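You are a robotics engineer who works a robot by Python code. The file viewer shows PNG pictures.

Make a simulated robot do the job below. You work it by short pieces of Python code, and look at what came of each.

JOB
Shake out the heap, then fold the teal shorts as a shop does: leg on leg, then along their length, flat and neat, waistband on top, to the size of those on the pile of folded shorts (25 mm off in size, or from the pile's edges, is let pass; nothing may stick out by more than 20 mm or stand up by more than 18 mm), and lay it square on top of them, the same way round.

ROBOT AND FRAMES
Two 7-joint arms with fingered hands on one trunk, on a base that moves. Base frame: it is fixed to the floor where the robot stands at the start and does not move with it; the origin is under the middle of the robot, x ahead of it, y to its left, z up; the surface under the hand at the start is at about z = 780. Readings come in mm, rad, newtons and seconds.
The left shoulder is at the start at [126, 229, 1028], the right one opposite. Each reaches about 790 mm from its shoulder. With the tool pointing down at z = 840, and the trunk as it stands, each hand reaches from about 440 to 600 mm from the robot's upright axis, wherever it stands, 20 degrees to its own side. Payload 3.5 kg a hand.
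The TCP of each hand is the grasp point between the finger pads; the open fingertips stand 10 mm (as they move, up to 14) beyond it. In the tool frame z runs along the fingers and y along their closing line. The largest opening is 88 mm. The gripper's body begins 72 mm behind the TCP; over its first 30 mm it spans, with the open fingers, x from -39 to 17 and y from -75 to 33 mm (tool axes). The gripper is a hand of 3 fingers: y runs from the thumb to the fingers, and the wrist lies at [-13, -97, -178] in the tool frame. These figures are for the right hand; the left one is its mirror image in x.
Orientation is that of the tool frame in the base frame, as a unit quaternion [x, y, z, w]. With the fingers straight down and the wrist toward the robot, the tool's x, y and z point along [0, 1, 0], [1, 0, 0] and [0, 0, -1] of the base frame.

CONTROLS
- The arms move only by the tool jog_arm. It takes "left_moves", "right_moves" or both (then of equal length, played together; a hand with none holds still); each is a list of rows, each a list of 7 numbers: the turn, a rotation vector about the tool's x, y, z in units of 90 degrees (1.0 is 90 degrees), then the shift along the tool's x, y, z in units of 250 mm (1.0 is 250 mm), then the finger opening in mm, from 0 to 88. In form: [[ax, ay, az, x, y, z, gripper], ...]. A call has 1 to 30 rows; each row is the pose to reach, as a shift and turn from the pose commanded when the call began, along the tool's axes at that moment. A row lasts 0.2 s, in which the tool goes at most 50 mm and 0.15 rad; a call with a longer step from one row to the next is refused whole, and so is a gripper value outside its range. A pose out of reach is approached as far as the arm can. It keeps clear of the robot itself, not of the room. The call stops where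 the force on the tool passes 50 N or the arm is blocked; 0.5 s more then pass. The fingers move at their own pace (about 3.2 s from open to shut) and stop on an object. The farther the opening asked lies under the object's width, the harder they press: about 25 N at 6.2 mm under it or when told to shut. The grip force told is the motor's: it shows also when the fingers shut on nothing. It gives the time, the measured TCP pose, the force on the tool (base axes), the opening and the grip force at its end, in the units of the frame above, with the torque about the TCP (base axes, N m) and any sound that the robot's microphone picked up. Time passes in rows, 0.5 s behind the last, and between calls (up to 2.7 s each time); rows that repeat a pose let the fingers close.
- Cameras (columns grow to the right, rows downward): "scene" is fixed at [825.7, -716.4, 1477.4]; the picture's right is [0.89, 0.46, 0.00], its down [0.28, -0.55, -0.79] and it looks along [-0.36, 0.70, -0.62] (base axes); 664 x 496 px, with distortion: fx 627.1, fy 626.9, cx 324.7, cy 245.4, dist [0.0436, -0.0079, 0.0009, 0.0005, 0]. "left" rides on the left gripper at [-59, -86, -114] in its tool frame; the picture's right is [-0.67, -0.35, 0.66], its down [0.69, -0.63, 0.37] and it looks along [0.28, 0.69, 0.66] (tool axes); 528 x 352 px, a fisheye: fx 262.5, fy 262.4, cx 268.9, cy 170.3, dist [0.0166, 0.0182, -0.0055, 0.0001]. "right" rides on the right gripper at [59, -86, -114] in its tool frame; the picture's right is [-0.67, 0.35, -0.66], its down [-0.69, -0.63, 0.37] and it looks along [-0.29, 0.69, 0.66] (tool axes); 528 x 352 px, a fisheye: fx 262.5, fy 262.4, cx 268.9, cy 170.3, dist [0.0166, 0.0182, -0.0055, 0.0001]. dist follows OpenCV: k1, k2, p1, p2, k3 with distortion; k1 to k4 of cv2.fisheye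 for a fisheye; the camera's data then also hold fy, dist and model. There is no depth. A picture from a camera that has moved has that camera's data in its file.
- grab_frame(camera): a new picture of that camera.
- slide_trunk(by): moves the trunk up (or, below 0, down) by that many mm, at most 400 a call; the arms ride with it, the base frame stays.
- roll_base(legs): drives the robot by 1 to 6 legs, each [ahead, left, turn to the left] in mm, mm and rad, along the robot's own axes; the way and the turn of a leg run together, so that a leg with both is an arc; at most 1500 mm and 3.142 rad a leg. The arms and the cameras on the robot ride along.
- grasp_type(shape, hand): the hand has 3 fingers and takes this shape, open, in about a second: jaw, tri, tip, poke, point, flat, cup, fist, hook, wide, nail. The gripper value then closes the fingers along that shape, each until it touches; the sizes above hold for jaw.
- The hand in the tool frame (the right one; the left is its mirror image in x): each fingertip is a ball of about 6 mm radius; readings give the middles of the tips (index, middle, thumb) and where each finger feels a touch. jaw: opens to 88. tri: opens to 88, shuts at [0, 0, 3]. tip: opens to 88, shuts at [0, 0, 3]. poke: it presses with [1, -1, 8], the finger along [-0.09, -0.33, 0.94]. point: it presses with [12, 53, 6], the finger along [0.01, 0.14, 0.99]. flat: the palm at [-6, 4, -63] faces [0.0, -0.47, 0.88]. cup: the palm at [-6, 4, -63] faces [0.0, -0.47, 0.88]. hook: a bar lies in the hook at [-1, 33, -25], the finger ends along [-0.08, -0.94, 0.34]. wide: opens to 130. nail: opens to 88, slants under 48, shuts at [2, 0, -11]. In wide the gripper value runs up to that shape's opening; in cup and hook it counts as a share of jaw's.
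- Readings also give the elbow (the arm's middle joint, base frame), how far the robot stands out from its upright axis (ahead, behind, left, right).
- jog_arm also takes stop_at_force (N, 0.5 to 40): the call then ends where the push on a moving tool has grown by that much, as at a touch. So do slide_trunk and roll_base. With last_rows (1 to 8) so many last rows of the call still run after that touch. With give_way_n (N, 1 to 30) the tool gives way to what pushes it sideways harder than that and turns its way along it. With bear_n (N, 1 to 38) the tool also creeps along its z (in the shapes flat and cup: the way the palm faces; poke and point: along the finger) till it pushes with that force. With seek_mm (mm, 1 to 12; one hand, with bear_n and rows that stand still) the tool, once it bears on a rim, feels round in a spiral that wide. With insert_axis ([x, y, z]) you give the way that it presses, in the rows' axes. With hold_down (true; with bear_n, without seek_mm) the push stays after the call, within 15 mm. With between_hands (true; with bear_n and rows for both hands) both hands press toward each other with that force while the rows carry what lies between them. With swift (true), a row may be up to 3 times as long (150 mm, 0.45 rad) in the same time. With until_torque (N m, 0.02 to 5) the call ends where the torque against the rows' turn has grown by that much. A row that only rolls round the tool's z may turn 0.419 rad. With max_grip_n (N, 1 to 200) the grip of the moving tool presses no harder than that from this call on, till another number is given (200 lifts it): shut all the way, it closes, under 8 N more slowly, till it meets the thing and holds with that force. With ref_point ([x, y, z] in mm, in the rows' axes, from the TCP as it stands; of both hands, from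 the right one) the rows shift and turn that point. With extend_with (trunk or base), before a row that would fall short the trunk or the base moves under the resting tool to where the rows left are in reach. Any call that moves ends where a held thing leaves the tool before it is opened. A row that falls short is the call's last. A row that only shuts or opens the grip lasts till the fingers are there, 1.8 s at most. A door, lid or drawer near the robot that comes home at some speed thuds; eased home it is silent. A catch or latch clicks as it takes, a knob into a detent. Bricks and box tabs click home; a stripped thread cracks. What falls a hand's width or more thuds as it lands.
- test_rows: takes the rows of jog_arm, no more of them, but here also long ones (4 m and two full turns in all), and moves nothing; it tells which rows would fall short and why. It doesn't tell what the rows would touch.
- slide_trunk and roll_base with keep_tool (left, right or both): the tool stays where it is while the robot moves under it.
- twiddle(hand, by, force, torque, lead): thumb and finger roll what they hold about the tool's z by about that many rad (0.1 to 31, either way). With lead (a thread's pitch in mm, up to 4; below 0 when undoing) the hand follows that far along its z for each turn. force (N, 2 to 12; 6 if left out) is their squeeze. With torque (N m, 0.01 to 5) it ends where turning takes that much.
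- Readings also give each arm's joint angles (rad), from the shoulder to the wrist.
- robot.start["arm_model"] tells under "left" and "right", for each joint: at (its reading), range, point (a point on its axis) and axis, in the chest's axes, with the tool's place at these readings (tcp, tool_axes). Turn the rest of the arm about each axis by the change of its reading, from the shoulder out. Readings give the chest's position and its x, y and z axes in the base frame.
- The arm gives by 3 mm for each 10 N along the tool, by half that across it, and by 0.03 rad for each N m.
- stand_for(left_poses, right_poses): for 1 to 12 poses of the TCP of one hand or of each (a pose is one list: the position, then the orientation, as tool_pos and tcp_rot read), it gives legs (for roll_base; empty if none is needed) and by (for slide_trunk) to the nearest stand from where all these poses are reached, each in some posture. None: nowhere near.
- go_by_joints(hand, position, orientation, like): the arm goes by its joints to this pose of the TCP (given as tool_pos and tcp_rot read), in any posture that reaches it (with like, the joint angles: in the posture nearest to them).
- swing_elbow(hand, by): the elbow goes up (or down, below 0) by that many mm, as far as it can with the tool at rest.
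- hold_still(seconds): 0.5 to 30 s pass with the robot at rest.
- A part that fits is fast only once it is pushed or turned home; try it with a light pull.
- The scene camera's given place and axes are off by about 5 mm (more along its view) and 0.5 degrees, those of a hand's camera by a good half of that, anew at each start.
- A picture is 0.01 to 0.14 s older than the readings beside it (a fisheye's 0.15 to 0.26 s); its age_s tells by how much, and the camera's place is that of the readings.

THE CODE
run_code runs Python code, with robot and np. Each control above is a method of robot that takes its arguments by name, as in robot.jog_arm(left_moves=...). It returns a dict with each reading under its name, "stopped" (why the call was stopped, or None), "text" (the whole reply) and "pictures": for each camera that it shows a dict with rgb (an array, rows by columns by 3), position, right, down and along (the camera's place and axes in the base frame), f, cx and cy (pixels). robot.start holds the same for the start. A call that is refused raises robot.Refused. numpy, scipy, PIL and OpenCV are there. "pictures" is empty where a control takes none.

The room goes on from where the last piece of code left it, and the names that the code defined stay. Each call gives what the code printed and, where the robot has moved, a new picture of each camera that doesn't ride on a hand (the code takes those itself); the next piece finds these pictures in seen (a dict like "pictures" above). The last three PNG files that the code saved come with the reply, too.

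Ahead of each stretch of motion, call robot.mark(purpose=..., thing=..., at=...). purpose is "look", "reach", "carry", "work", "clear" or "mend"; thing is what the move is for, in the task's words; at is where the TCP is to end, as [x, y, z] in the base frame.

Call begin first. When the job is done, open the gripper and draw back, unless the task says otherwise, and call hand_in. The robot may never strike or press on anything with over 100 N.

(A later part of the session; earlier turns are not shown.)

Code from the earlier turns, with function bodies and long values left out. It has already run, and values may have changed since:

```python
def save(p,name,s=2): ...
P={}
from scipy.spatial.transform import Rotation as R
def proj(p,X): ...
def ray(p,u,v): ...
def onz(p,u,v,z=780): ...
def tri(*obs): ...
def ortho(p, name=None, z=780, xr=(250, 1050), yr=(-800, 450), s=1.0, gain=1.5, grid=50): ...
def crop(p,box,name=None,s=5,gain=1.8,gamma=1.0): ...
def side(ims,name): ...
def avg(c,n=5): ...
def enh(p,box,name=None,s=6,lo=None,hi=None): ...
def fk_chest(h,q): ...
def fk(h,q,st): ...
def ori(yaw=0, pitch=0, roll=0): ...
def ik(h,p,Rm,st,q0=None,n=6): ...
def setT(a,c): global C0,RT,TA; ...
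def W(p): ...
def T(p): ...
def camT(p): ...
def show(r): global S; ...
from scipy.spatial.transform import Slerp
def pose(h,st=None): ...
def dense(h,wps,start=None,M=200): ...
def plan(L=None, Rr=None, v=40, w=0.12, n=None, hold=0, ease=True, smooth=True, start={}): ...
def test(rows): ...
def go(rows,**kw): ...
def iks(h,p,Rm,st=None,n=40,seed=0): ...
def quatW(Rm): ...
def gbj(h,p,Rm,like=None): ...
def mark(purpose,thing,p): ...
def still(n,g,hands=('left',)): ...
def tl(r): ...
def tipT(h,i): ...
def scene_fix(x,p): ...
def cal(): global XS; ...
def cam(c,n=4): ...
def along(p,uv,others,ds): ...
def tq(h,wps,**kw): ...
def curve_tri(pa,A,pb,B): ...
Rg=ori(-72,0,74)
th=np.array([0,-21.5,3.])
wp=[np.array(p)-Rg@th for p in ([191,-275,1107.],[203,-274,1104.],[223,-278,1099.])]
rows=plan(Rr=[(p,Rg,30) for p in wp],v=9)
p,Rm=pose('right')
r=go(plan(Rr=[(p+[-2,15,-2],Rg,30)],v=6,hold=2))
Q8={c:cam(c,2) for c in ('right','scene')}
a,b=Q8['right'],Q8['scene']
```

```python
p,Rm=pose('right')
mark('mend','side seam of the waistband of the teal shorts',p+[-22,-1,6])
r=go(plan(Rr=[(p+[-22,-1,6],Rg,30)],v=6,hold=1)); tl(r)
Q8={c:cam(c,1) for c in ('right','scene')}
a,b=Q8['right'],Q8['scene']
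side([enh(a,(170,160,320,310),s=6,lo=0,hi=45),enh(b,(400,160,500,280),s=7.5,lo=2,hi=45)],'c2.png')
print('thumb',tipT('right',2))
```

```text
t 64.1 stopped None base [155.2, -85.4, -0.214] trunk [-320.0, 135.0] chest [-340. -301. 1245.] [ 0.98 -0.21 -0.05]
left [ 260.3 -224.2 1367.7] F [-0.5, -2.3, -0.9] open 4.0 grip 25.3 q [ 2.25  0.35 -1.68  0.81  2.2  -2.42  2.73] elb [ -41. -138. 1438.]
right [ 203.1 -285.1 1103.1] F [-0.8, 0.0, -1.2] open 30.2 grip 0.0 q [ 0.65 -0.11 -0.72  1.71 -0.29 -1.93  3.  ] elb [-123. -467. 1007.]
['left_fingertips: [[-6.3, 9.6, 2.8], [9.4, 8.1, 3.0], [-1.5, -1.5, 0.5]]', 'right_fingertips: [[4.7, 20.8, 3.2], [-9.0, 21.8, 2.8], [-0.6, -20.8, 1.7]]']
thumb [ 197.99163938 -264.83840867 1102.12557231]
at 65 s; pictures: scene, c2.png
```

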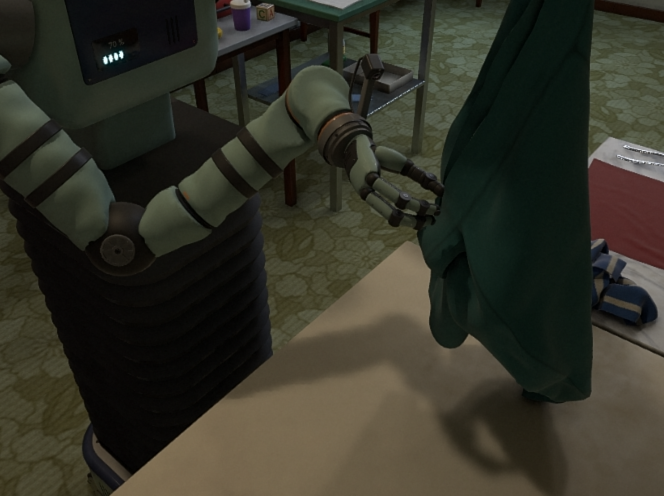

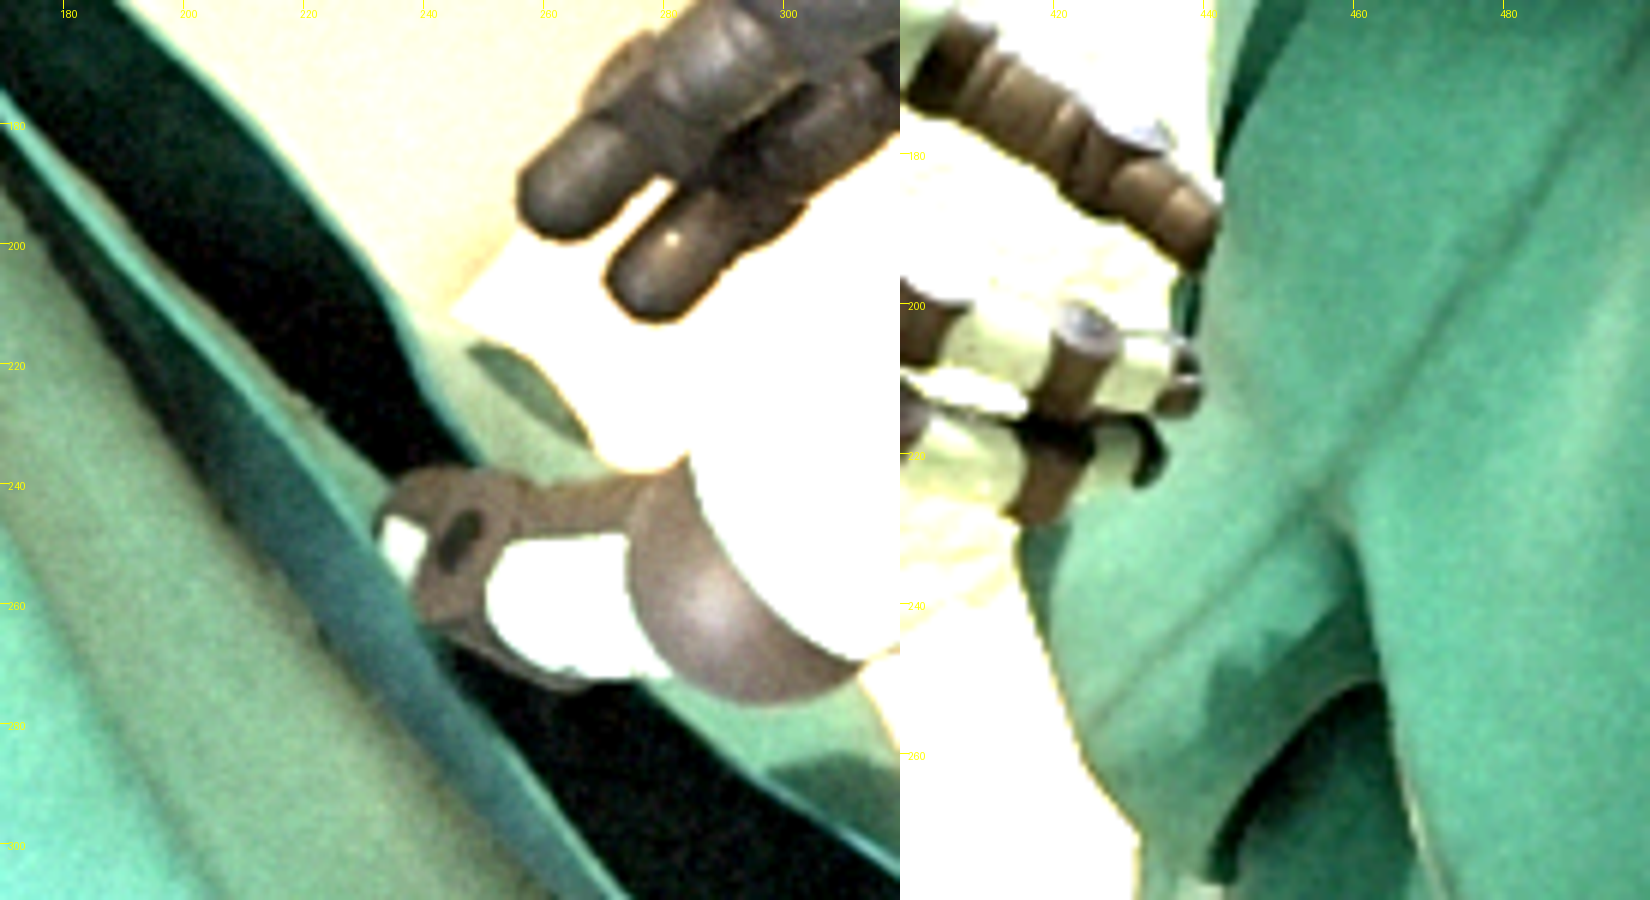

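```python
Q8={c:cam(c,1) for c in ('right','scene')}
a,b=Q8['right'],Q8['scene']
side([enh(a,(170,160,320,310),s=6,lo=0,hi=45),enh(b,(400,160,500,280),s=7.5,lo=2,hi=45)],'c2.png')
fe=curve_tri(a,[(215,185),(233,208),(240,223),(248,235),(280,277)],b,[(455,160),(445,177),(441,190),(439.5,203),(437,215),(423,230)])
print('thumb',tipT('right',2))
```

```text
(215, 185) [446. 175.] [ 210.  -279.5 1135.4] [0.1, 0.1]
(233, 208) [442. 187.] [ 206.6 -278.6 1119.3] [0.1, 0.1]
(240, 223) [441. 192.] [ 204.4 -275.5 1110.8] [0.0, 0.0]
(248, 235) [440. 199.] [ 203.9 -274.6 1101.4] [0.0, 0.0]
(280, 277) [432. 220.] [ 195.3 -269.9 1067.4] [0.0, 0.0]
thumb [ 197.99163938 -264.83840867 1102.12557231]
at 67 s; pictures: c2.png
```

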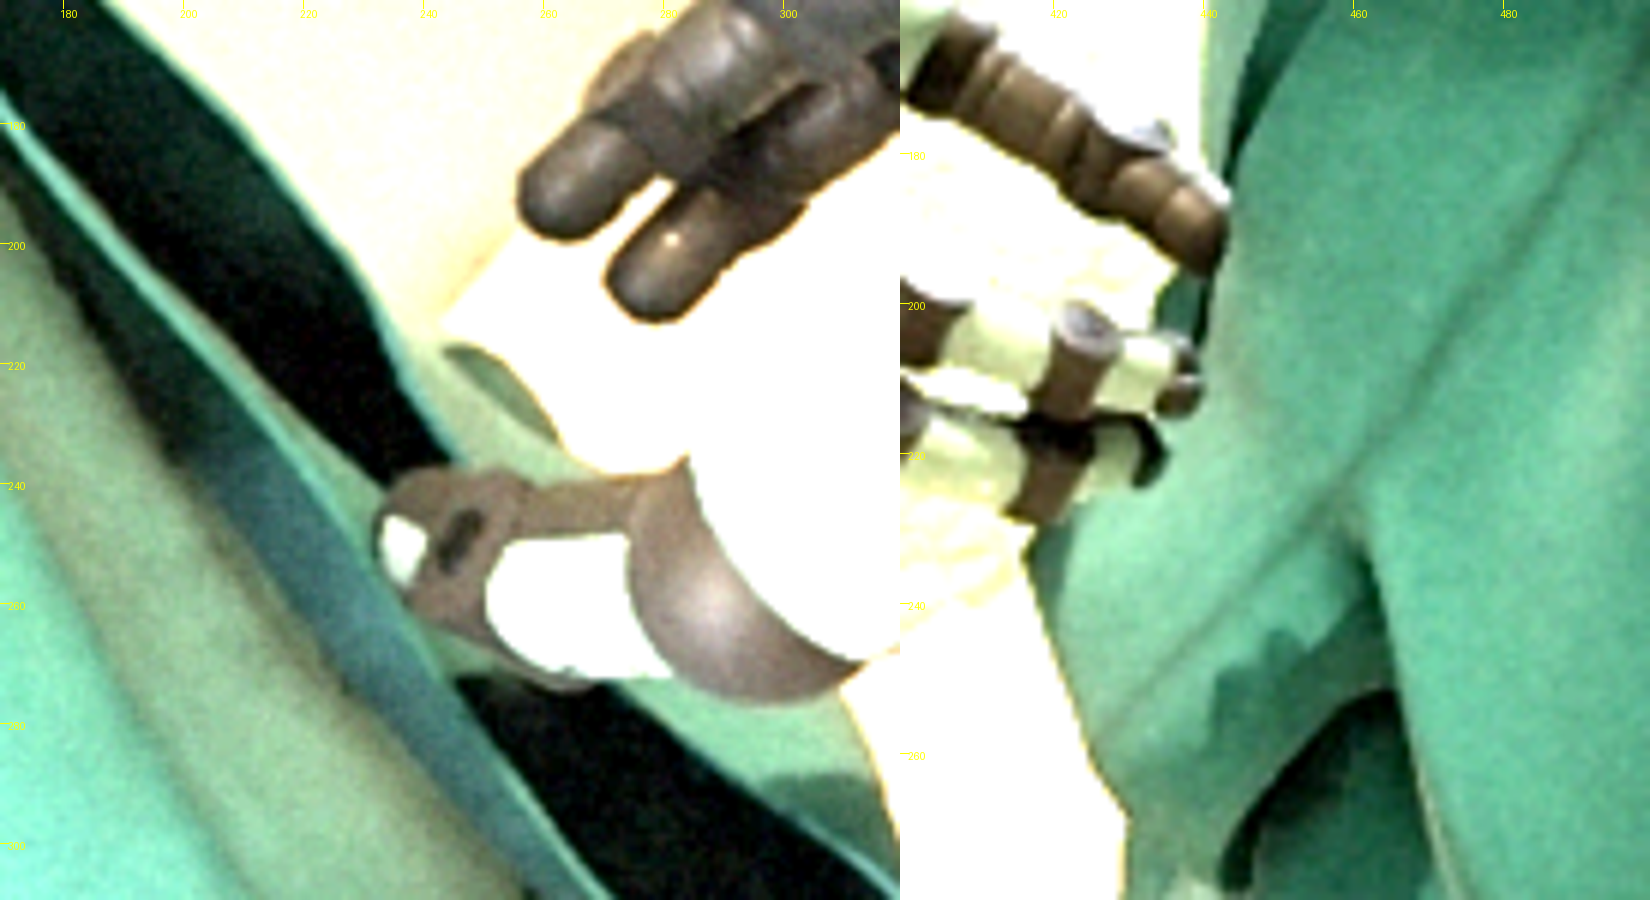

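```python
p,Rm=pose('right')
rows=plan(Rr=[(p+[3,8,0],Rg,30),(p+[15,13,-3],Rg,30),(p+[28,12,-7],Rg,30)],n=3,ease=False,hold=1)
r=go(rows); tl(r)
Q8={c:cam(c,1) for c in ('right','scene')}
a,b=Q8['right'],Q8['scene']
side([enh(a,(170,160,320,310),s=6,lo=0,hi=45),enh(b,(400,160,500,280),s=7.5,lo=2,hi=45)],'c2.png')
print('thumb',tipT('right',2))
```

```text
t 68.3 stopped None base [155.2, -85.4, -0.214] trunk [-320.0, 135.0] chest [-340. -301. 1245.] [ 0.98 -0.21 -0.05]
left [ 260.  -224.2 1368. ] F [0.0, -2.9, -0.3] open 4.0 grip 25.2 q [ 2.25  0.36 -1.68  0.81  2.2  -2.42  2.73] elb [ -41. -138. 1438.]
right [ 231.1 -273.4 1096.3] F [0.0, 0.2, -1.9] open 30.2 grip 0.0 q [ 0.71 -0.14 -0.67  1.56 -0.33 -1.84  3.01] elb [-112. -456. 1019.]
['left_fingertips: [[-6.3, 9.6, 2.8], [9.4, 8.1, 3.0], [-1.5, -1.5, 0.5]]', 'right_fingertips: [[4.7, 20.8, 3.2], [-9.0, 21.8, 2.8], [-0.6, -20.8, 1.7]]']
thumb [ 225.97667774 -253.21396769 1095.32557231]
at 69 s; pictures: scene, c2.png
```

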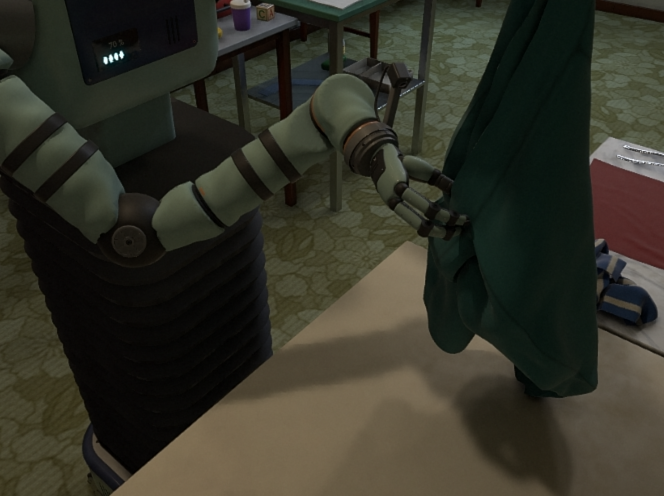

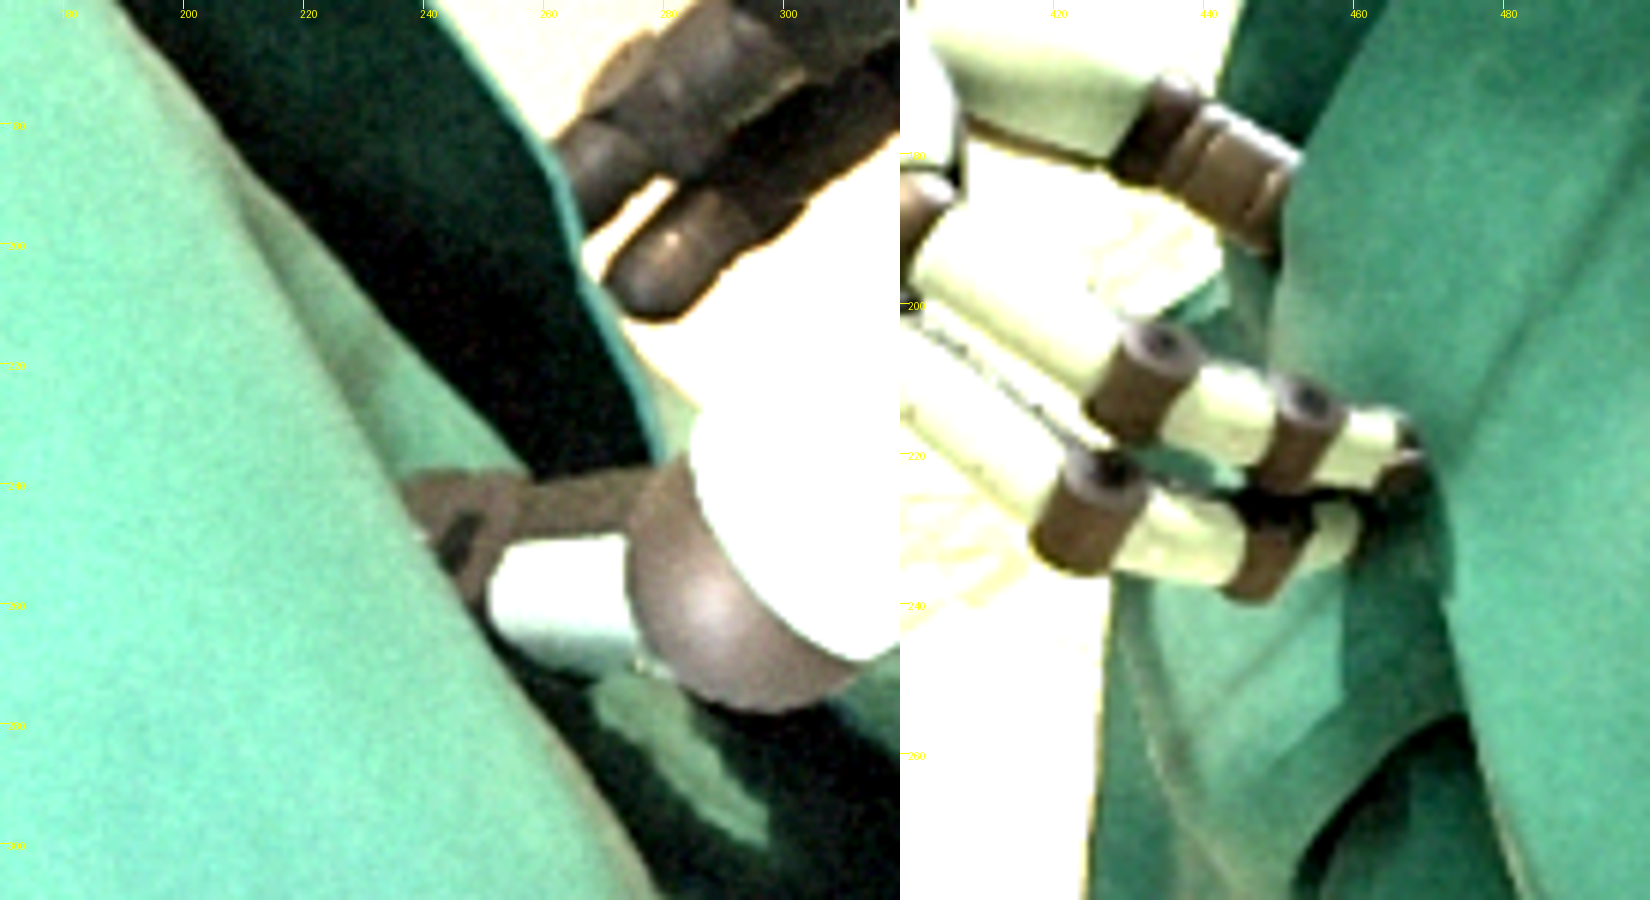

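```python
p,Rm=pose('right')
mark('reach','side seam of the waistband of the teal shorts',p+[2,-6,2])
rows=plan(Rr=[(p+[2,-6,2],Rg,0)],n=5,ease=False,hold=2)
r=go(rows); tl(r)
Q8={c:cam(c,2) for c in ('right','scene')}
a,b=Q8['right'],Q8['scene']
side([enh(a,(170,140,340,310),s=5,lo=0,hi=45),enh(b,(400,160,500,280),s=7.5,lo=2,hi=45)],'c2.png')
```

```text
t 70.8 stopped None base [155.2, -85.4, -0.214] trunk [-320.0, 135.0] chest [-340. -301. 1245.] [ 0.98 -0.21 -0.05]
left [ 260.2 -224.  1367.8] F [-0.3, -1.5, -0.6] open 4.0 grip 25.3 q [ 2.25  0.36 -1.68  0.81  2.2  -2.42  2.73] elb [ -41. -138. 1438.]
right [ 232.9 -279.3 1098.4] F [-0.2, 1.5, -2.7] open 0.0 grip 12.7 q [ 0.71 -0.14 -0.66  1.57 -0.33 -1.84  3.  ] elb [-111. -459. 1019.]
['left_fingertips: [[-6.3, 9.6, 2.8], [9.4, 8.1, 3.0], [-1.5, -1.5, 0.5]]', 'right_fingertips: [[4.6, 1.5, 3.4], [-9.2, 2.1, 3.7], [0.0, -9.9, 2.9]]']
at 72 s; pictures: scene, c2.png
```

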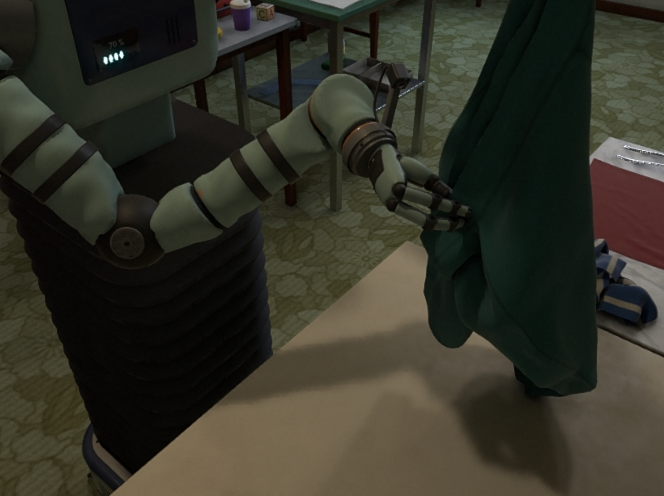

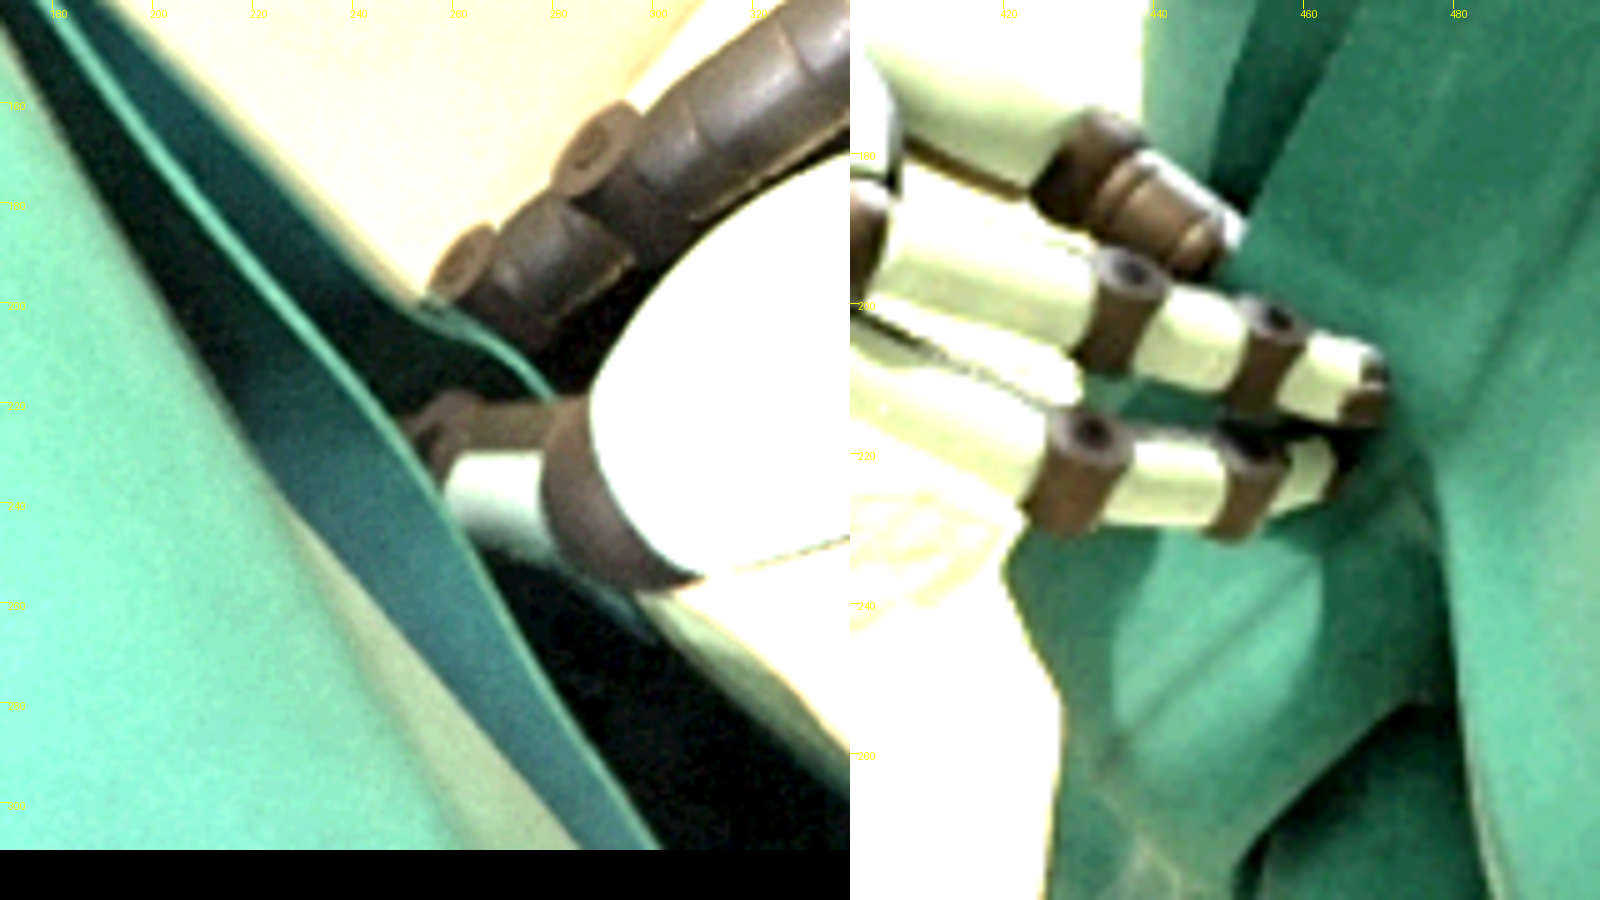

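```python
rows=plan(L=[([245,-160,1290],ori(55,18,-20),0),([225,-235,1175],ori(48,10,-40),0)],
          Rr=[([255,-385,1240],ori(-50,8,50),0),([275,-385,1380],ori(-42,15,15),0)],v=20,w=0.08)
r=test(rows)
if 'short' not in r['text']:
    mark('work','teal shorts: hang them from the side seam',[275,-385,1380])
    r=go(rows); tl(r)
    Q9={c:cam(c,1) for c in P}
    side([crop(Q9['left'],(0,0,528,352),s=1.7,gain=2),crop(Q9['right'],(0,0,528,352),s=1.7,gain=2)],'c2.png')
```

```text
19 rows: left hand would fall short: row 16, 17, 18, 19 (row 16: joint 3, 7 at its end (1 is at the shoulder); short by 22.0 mm and 0.052 rad; another posture of the arm reaches the last pose; with extend_with the robot looks for a place from which the rows are in reach)
left fingertips at the last pose, as now bent (base frame): [[716.0, -136.0, 1178.0], [707.0, -128.0, 1168.0], [705.0, -140.0, 1175.0]]
right fingertips at the last pose, as now bent (base frame): [[730.0, -291.0, 1379.0], [719.0, -299.0, 1377.0], [720.0, -286.0, 1377.0]]
at 72 s; pictures: scene
```

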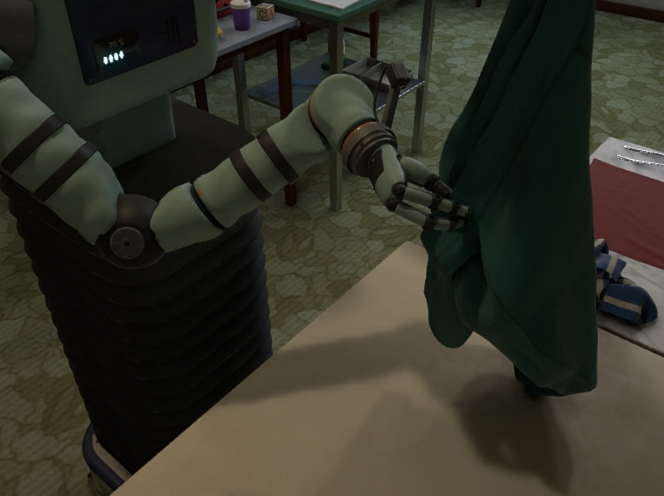

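```python
for o1,o2 in [((35,18,-15),(15,15,-30)),((25,18,-10),(0,15,-20)),((15,18,-10),(-20,15,-10))]:
    rows=plan(L=[([245,-160,1290],ori(*o1),0),([225,-235,1175],ori(*o2),0)],
          Rr=[([255,-385,1240],ori(-50,8,50),0),([275,-385,1380],ori(-42,15,15),0)],v=20,w=0.08)
    r=test(rows)
    if 'short' not in r['text']: break
if 'short' not in r['text']:
    mark('work','teal shorts: hang them from the side seam',[275,-385,1380])
    r=go(rows); tl(r)
    Q9={c:cam(c,1) for c in P}
    side([crop(Q9['left'],(0,0,528,352),s=1.7,gain=2),crop(Q9['right'],(0,0,528,352),s=1.7,gain=2)],'c2.png')
```

```text
19 rows: every row is in reach
left fingertips at the last pose, as now bent (base frame): [[715.0, -142.0, 1178.0], [712.0, -129.0, 1170.0], [703.0, -140.0, 1175.0]]
right fingertips at the last pose, as now bent (base frame): [[730.0, -291.0, 1379.0], [719.0, -299.0, 1377.0], [720.0, -286.0, 1377.0]]
t 75.9 stopped None base [155.2, -85.4, -0.214] trunk [-320.0, 135.0] chest [-339. -300. 1245.] [ 0.98 -0.21 -0.05]
left [ 222.8 -234.5 1175.3] F [-0.1, -0.6, 0.9] open 4.0 grip 24.6 q [ 1.64  0.97 -1.37  2.    1.16 -1.46  2.54] elb [ -27.   83. 1323.]
right [ 276.2 -383.6 1380.7] F [-0.4, 0.3, -3.8] open 0.0 grip 24.5 q [ 1.7   0.03  0.02  1.09  0.64 -2.63  2.01] elb [   3. -440. 1292.]
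['left_fingertips: [[-6.3, 9.6, 2.8], [9.6, 6.8, 1.7], [-1.7, -0.9, -0.1]]', 'right_fingertips: [[5.7, 2.7, 3.8], [-8.6, 2.2, 3.3], [0.0, -8.3, 3.6]]']
at 77 s; pictures: scene, c2.png
```

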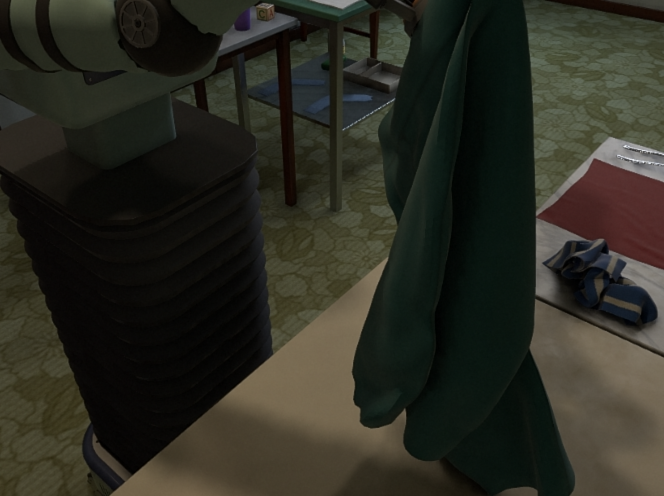

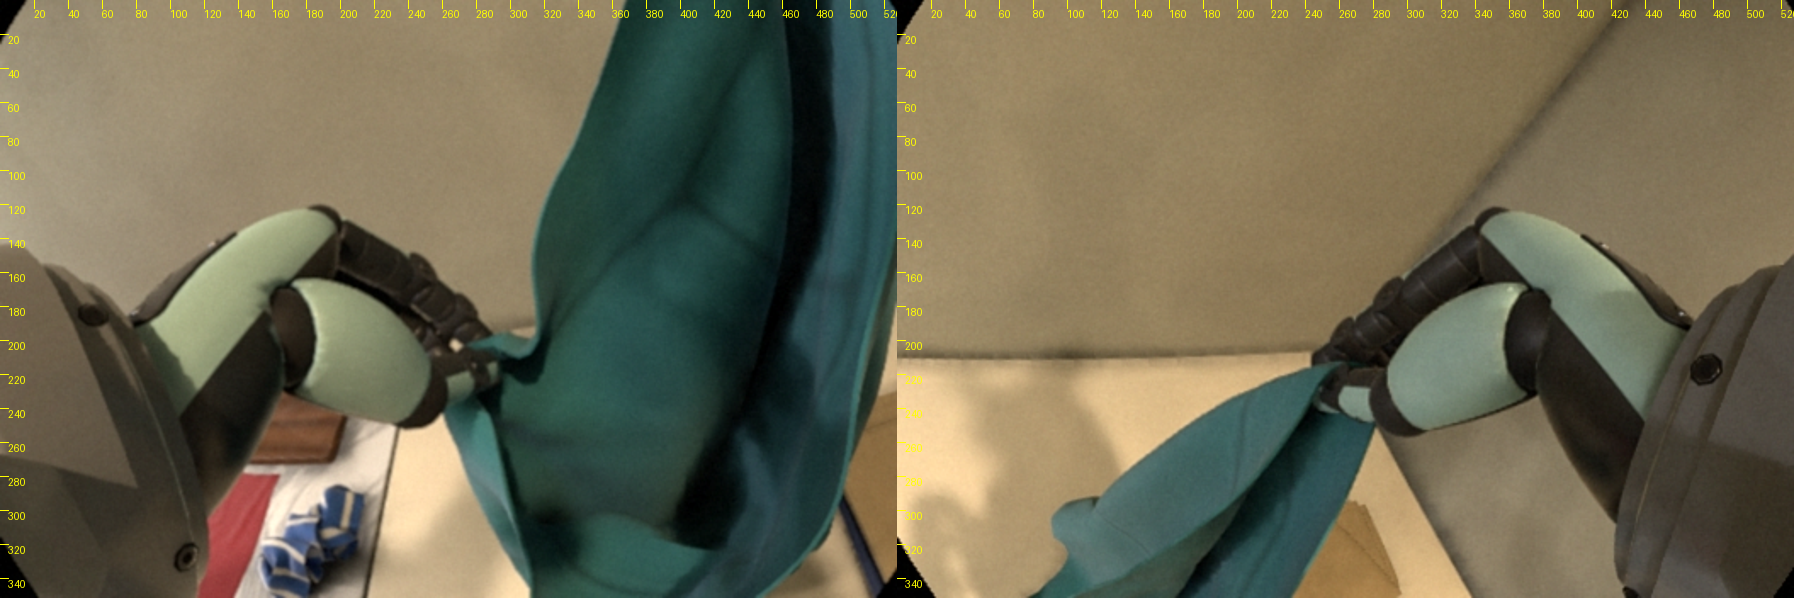

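```python
p,Rm=pose('left')
for o2 in [(35,0,-65),(25,0,-60),(15,0,-55)]:
    rows=plan(L=[(p+[0,0,-4],Rm,25),(p+[-35,30,25],ori(15,12,-35),45),([115,-180,1130],ori(*o2),56)],v=14,w=0.08)
    r=test(rows)
    if 'short' not in r['text']: break
for i,g in enumerate([12,24,34]): rows['left_moves'][i][6]=max(g,rows['left_moves'][i][6])
rows['left_moves']=[[0,0,0,0,0,0,12],[0,0,0,0,0,0,20]]+[m[:6]+[max(m[6],30)] for m in rows['left_moves']]
if 'short' not in r['text']:
    mark('reach','other side seam of the waistband of the teal shorts',[115,-180,1130])
    r=go(rows); tl(r)
    Q9={c:cam(c,1) for c in P}
    side([crop(Q9['left'],(0,0,528,352),s=1.7,gain=2),crop(Q9['right'],(0,0,528,352),s=1.7,gain=2)],'c2.png')
    crop(Q9['scene'],(300,0,664,496),'s.png',s=2.4,gain=2.8)
```

```text
14 rows: every row is in reach
left fingertips at the last pose, as now bent (base frame): [[621.0, -62.0, 1134.0], [615.0, -56.0, 1120.0], [609.0, -62.0, 1131.0]]
t 84.5 stopped None base [155.2, -85.4, -0.214] trunk [-320.0, 135.0] chest [-340. -300. 1245.] [ 0.98 -0.21 -0.05]
left [ 115.2 -181.8 1129.4] F [0.1, -0.9, -0.8] open 54.7 grip 0.1 q [ 0.7   1.07 -0.78  2.52  0.58 -1.52  2.96] elb [-130.  172. 1143.]
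right [ 276.2 -383.5 1380.3] F [1.3, 1.8, -4.0] open 0.0 grip 24.9 q [ 1.7   0.03  0.02  1.09  0.63 -2.62  2.  ] elb [   3. -440. 1292.]
['left_fingertips: [[-5.1, 34.3, 3.1], [9.6, 34.0, 2.4], [-0.2, -33.8, 1.7]]', 'right_fingertips: [[5.7, 2.7, 3.8], [-8.6, 2.2, 3.3], [0.0, -8.3, 3.6]]']
at 85 s; pictures: scene, c2.png, s.png
```

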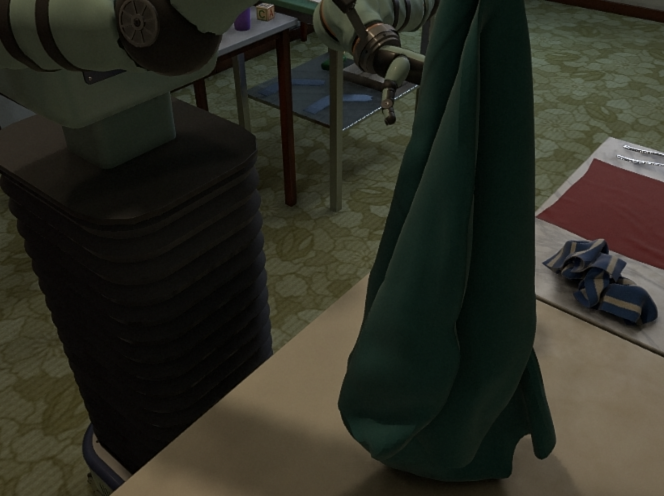

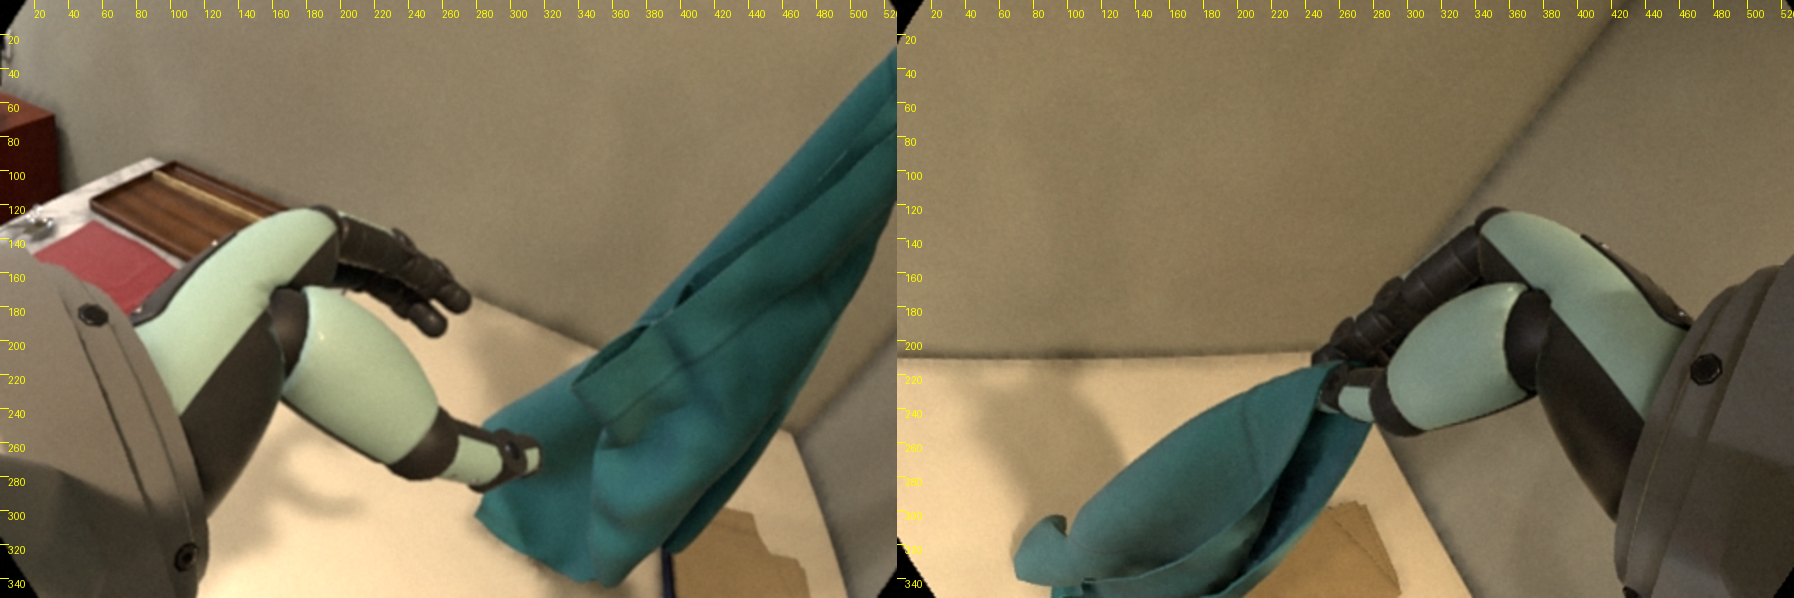

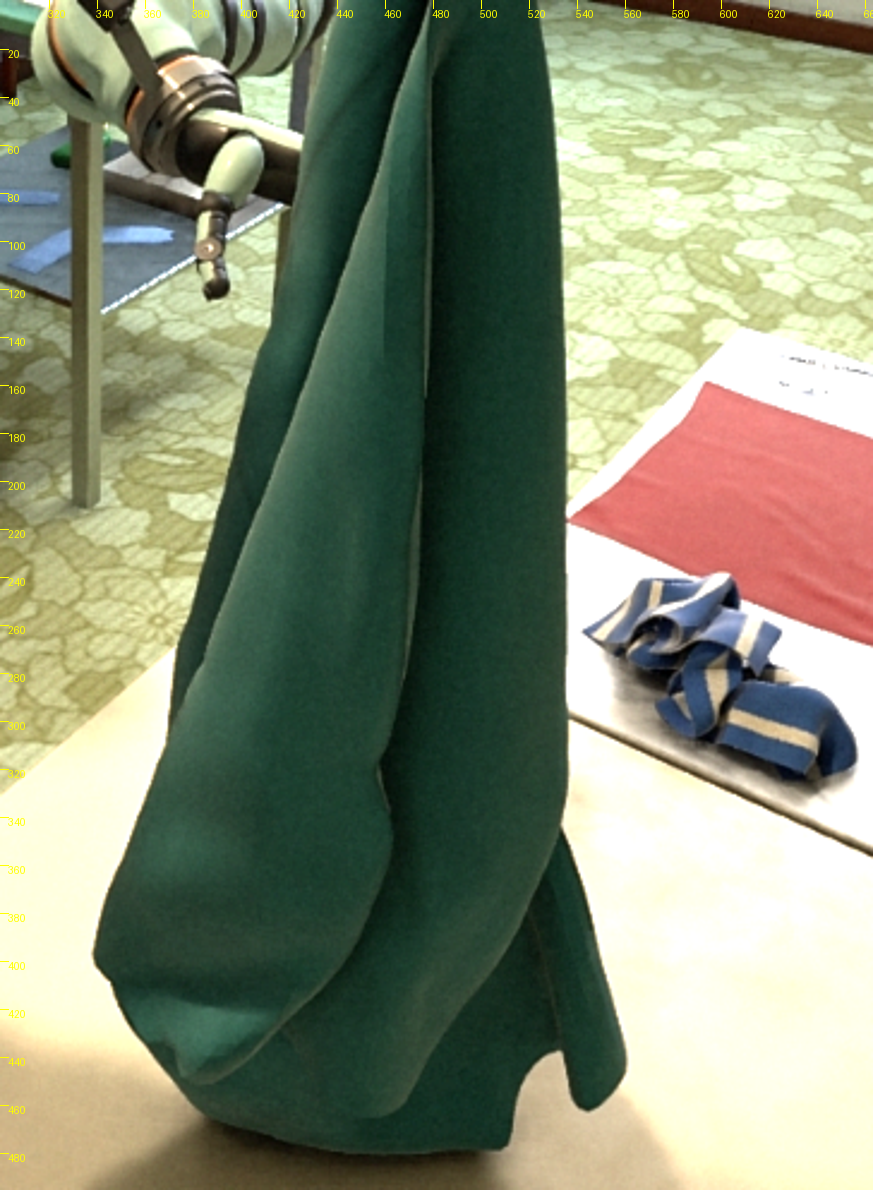

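```python
Q9={c:cam(c,4) for c in P}
side([enh(Q9['left'],(270,130,460,352),s=4.5,lo=5,hi=75),enh(Q9['right'],(50,200,290,352),s=4,lo=5,hi=80)],'c2.png')
along(Q9['left'],(337,225),[Q9['right'],Q9['scene']],range(240,400,20))
print(Q9['left']['position'],Q9['right']['position'])
```

```text
240 [ 180. -240. 1090.] [array([ 72., 424.]), array([437., 187.])] 96.0
260 [ 195. -246. 1078.] [array([ 73., 411.]), array([445., 202.])] 115.0
280 [ 210. -252. 1067.] [array([ 75., 398.]), array([453., 218.])] 134.0
300 [ 225. -258. 1055.] [array([ 77., 386.]), array([460., 234.])] 153.0
320 [ 240. -264. 1043.] [array([ 79., 375.]), array([468., 250.])] 173.0
340 [ 255. -271. 1032.] [array([ 81., 365.]), array([476., 267.])] 193.0
360 [ 270. -277. 1020.] [array([ 82., 355.]), array([484., 283.])] 212.0
380 [ 286. -283. 1008.] [array([ 84., 346.]), array([493., 300.])] 232.0
[  -0.56444101 -166.72234825 1229.9       ] [ 215.52665936 -284.03188044 1480.9       ]
at 90 s; pictures: c2.png
```

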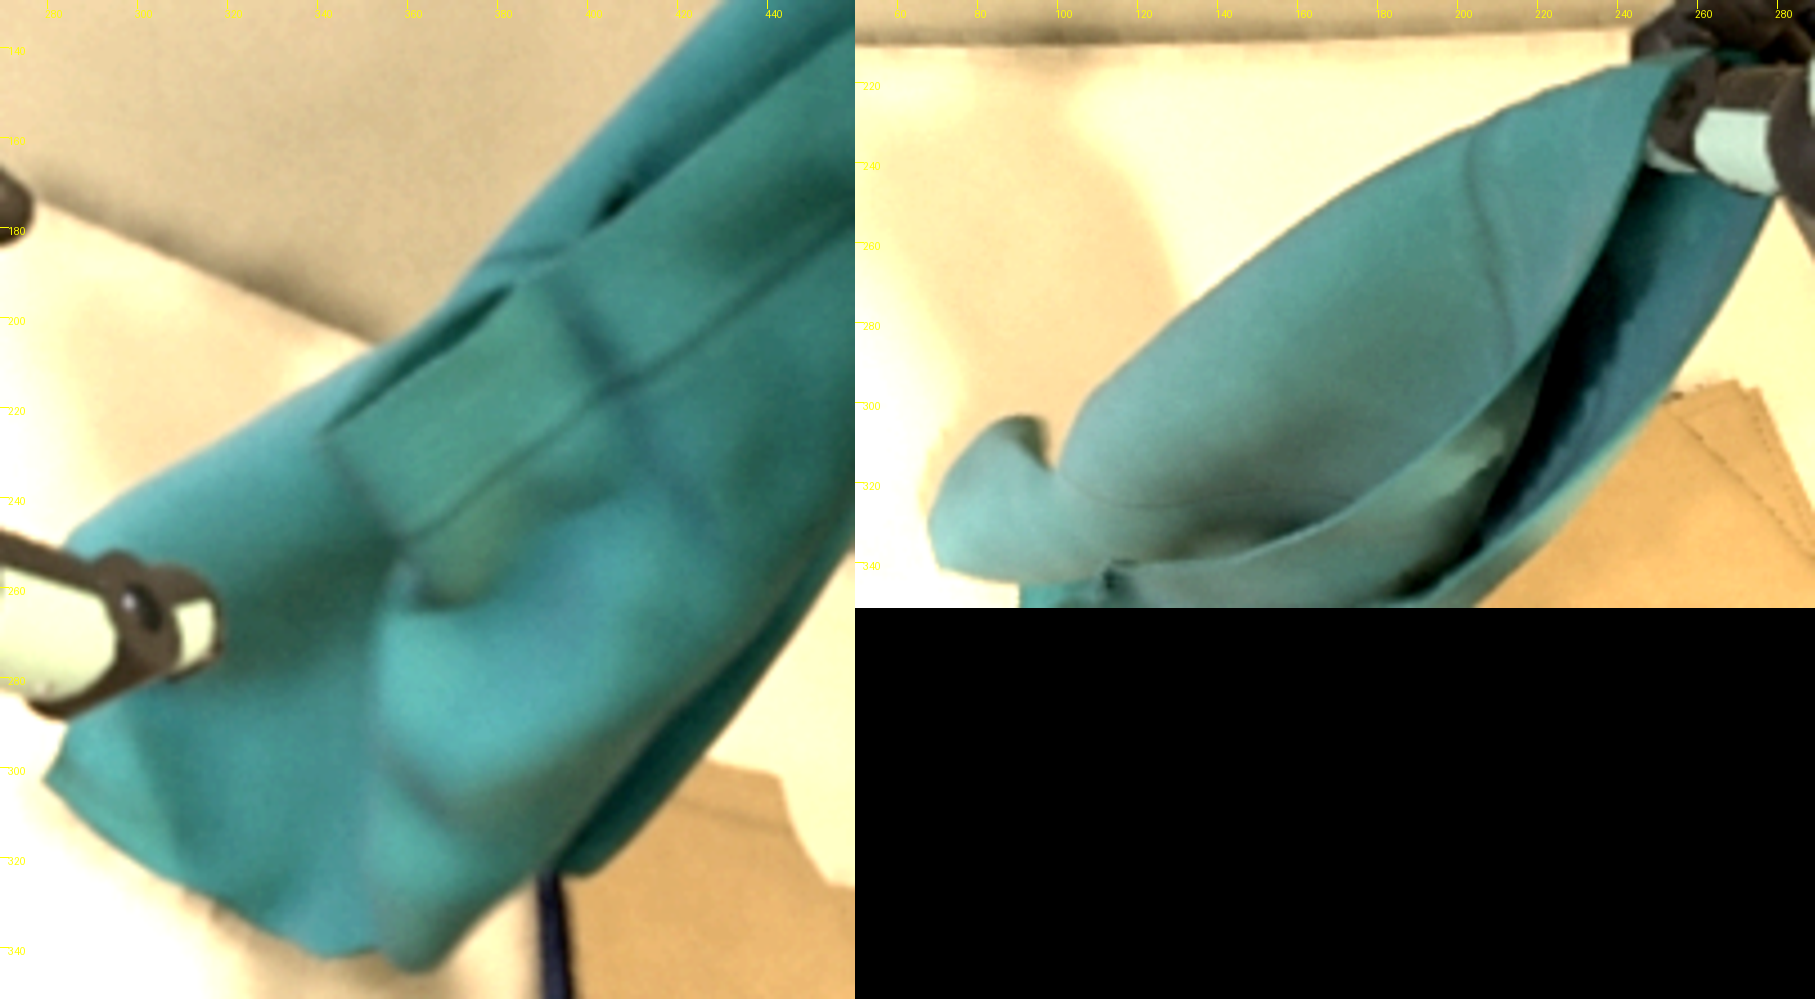

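```python
along(Q9['left'],(358,250),[Q9['right']],range(280,380,20))
rows=plan(L=[([215,-175,1075],ori(12,0,-62),56)],v=22,w=0.08)
r=test(rows)
if 'short' not in r['text']:
    r=go(rows); tl(r)
    Q10={c:cam(c,3) for c in P}
    crop(Q10['left'],(130,40,528,352),'l.png',s=3.2,gain=2.2)
```

```text
280 [ 192. -281. 1061.] [array([100., 407.])] 142.0
300 [ 205. -289. 1049.] [array([103., 396.])] 161.0
320 [ 219. -297. 1037.] [array([105., 385.])] 181.0
340 [ 233. -305. 1025.] [array([107., 376.])] 200.0
360 [ 247. -313. 1013.] [array([109., 366.])] 219.0
8 rows: every row is in reach
left fingertips at the last pose, as now bent (base frame): [[743.0, -81.0, 1078.0], [743.0, -74.0, 1066.0], [675.0, -77.0, 1074.0]]
t 92.9 stopped None base [155.2, -85.4, -0.214] trunk [-320.0, 135.0] chest [-339. -300. 1245.] [ 0.98 -0.21 -0.05]
left [ 215.9 -175.1 1075.8] F [0.4, 0.0, -1.3] open 54.7 grip 0.0 q [ 0.88  1.14 -0.98  1.92  0.75 -0.46  2.11] elb [-111.  173. 1182.]
right [ 276.1 -383.5 1380.4] F [0.4, 1.5, -4.2] open 0.0 grip 25.0 q [ 1.7   0.03  0.02  1.09  0.63 -2.63  2.  ] elb [   3. -440. 1291.]
['left_fingertips: [[-5.1, 34.3, 3.1], [9.6, 34.0, 2.4], [-0.2, -33.8, 1.7]]', 'right_fingertips: [[5.7, 2.7, 3.8], [-8.6, 2.2, 3.3], [0.0, -8.3, 3.6]]']
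at 93 s; pictures: scene, l.png
```

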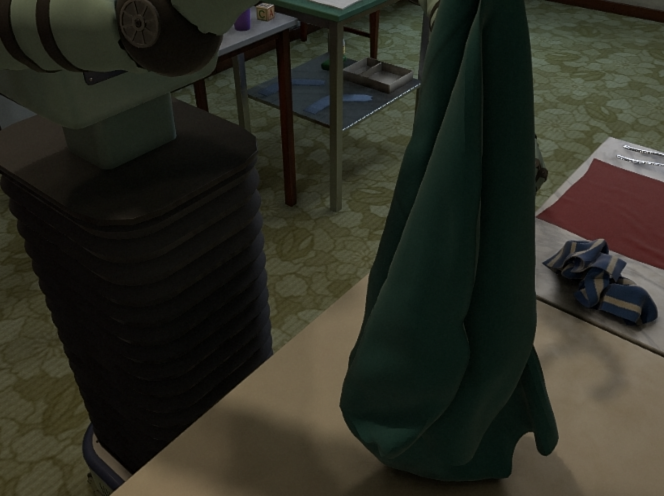

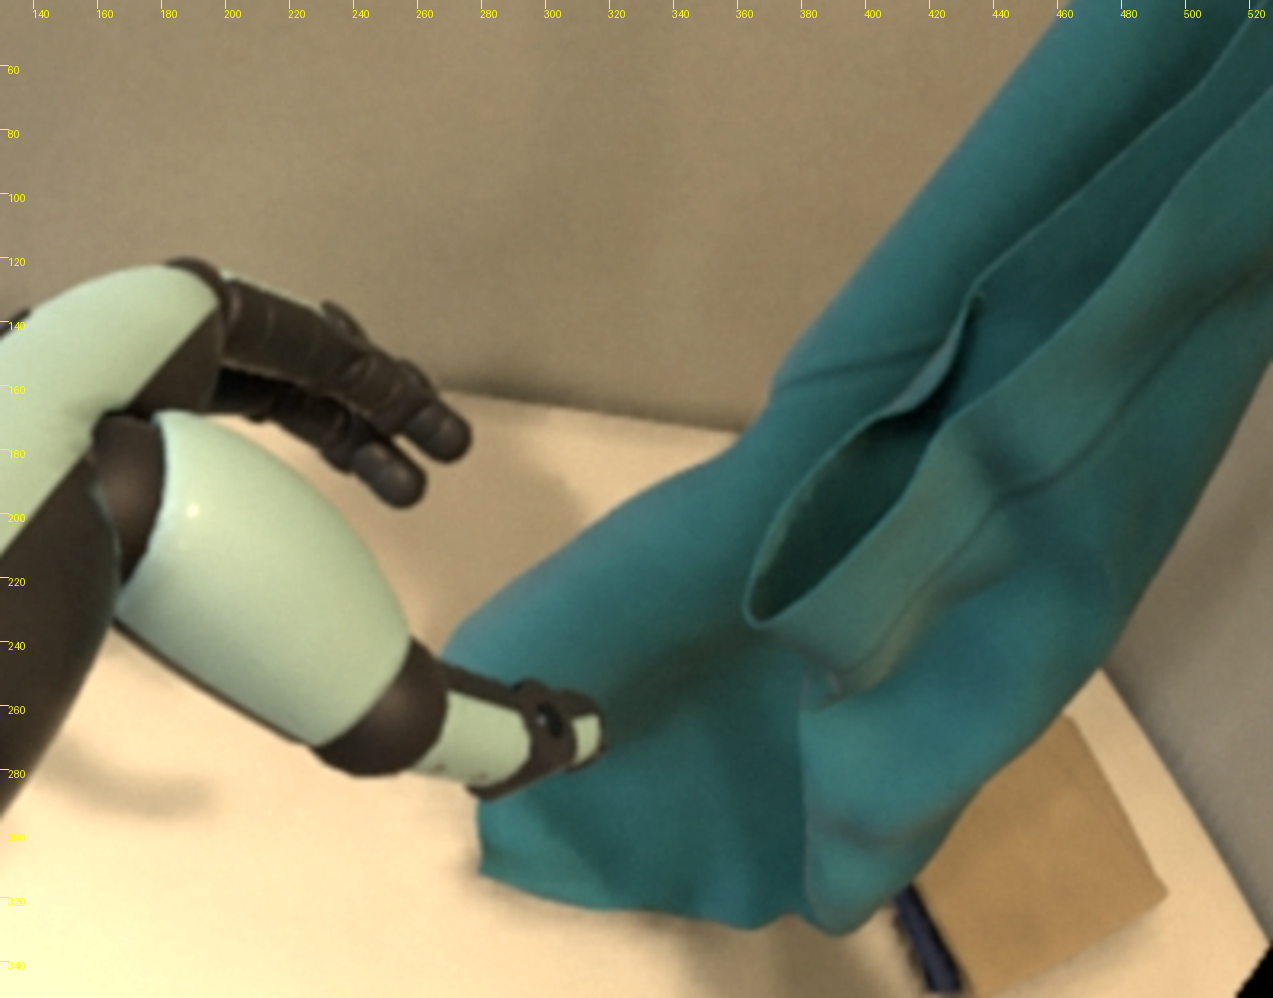

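```python
a,b=Q9['left'],Q10['left']
c0,e=tri((a,339,226),(b,365,235)); print('corner',c0,e,np.linalg.norm(c0-pose('right')[0]))
c1,e=tri((a,358,250),(b,390,253)); print('band line',c1,e,np.linalg.norm(c1-c0))
c2,e=tri((a,390,190),(b,426,170)); print('edge up',c2,e)
c3,e=tri((a,406,215),(b,443,195)); print('line up',c3,e)
print('hip',tri((a,360,346),(b,392,332)),'hem',tri((a,278,302),(b,280,312)))
```

```text
corner [ 227.2 -261.4 1050.7] [2.2, 2.2] 354.9848550730839
band line [ 218.2 -296.2 1035.7] [1.8, 1.8] 38.94919768108197
edge up [ 239.8 -292.6 1113.1] [1.6, 1.6]
line up [ 230.9 -323.9 1097.8] [1.7, 1.7]
hip (array([ 180.1, -403.8,  882.4]), [0.4, 0.4]) hem (array([ 265.6, -277.3,  798.8]), [1.1, 1.1])
at 93 s; pictures: none, as the robot has not moved
```

```python
zi=(c1-c0)/np.linalg.norm(c1-c0); up=(c2-c0); up=up-zi*(up@zi); up/=np.linalg.norm(up)
yi=np.cross(up,zi); xi=np.cross(yi,zi); RL=np.array([xi,yi,zi]).T; print(RL.round(2))
RL=Slerp([0,1],R.from_matrix([RL,pose('left')[1]]))(0.3).as_matrix()
tgt=c0+21*zi+17*up+4*yi
rows=plan(L=[(tgt-50*RL[:,2],RL,48),(tgt,RL,48)],v=16,w=0.08)
r=test(rows)
if 'short' not in r['text']:
    mark('reach','other side seam of the waistband of the teal shorts',tgt)
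    r=go(rows); tl(r)
    Q11={c:cam(c,2) for c in P}
    crop(Q11['left'],(130,40,528,352),'l.png',s=3.2,gain=2.4)
```

```text
[[-0.18  0.96 -0.23]
 [ 0.43 -0.13 -0.89]
 [-0.89 -0.26 -0.39]]
10 rows: every row is in reach
left fingertips at the last pose, as now bent (base frame): [[730.0, -202.0, 1053.0], [730.0, -196.0, 1040.0], [665.0, -182.0, 1061.0]]
t 96.5 stopped None base [155.2, -85.4, -0.214] trunk [-320.0, 135.0] chest [-339. -300. 1245.] [ 0.98 -0.21 -0.05]
left [ 229.  -288.4 1056.2] F [1.0, 1.4, -0.9] open 47.5 grip 0.1 q [ 1.39  0.9  -1.56  1.61  1.33 -0.12  1.73] elb [ -22.   87. 1244.]
right [ 276.3 -383.6 1380.4] F [0.2, -0.5, -4.2] open 0.0 grip 25.1 q [ 1.7   0.03  0.02  1.09  0.63 -2.63  2.01] elb [   3. -440. 1291.]
['left_fingertips: [[-5.4, 29.9, 3.1], [9.2, 29.7, 3.2], [0.2, -30.9, 1.9]]', 'right_fingertips: [[5.7, 2.7, 3.8], [-8.6, 2.2, 3.3], [0.0, -8.3, 3.6]]']
at 97 s; pictures: scene, l.png
```

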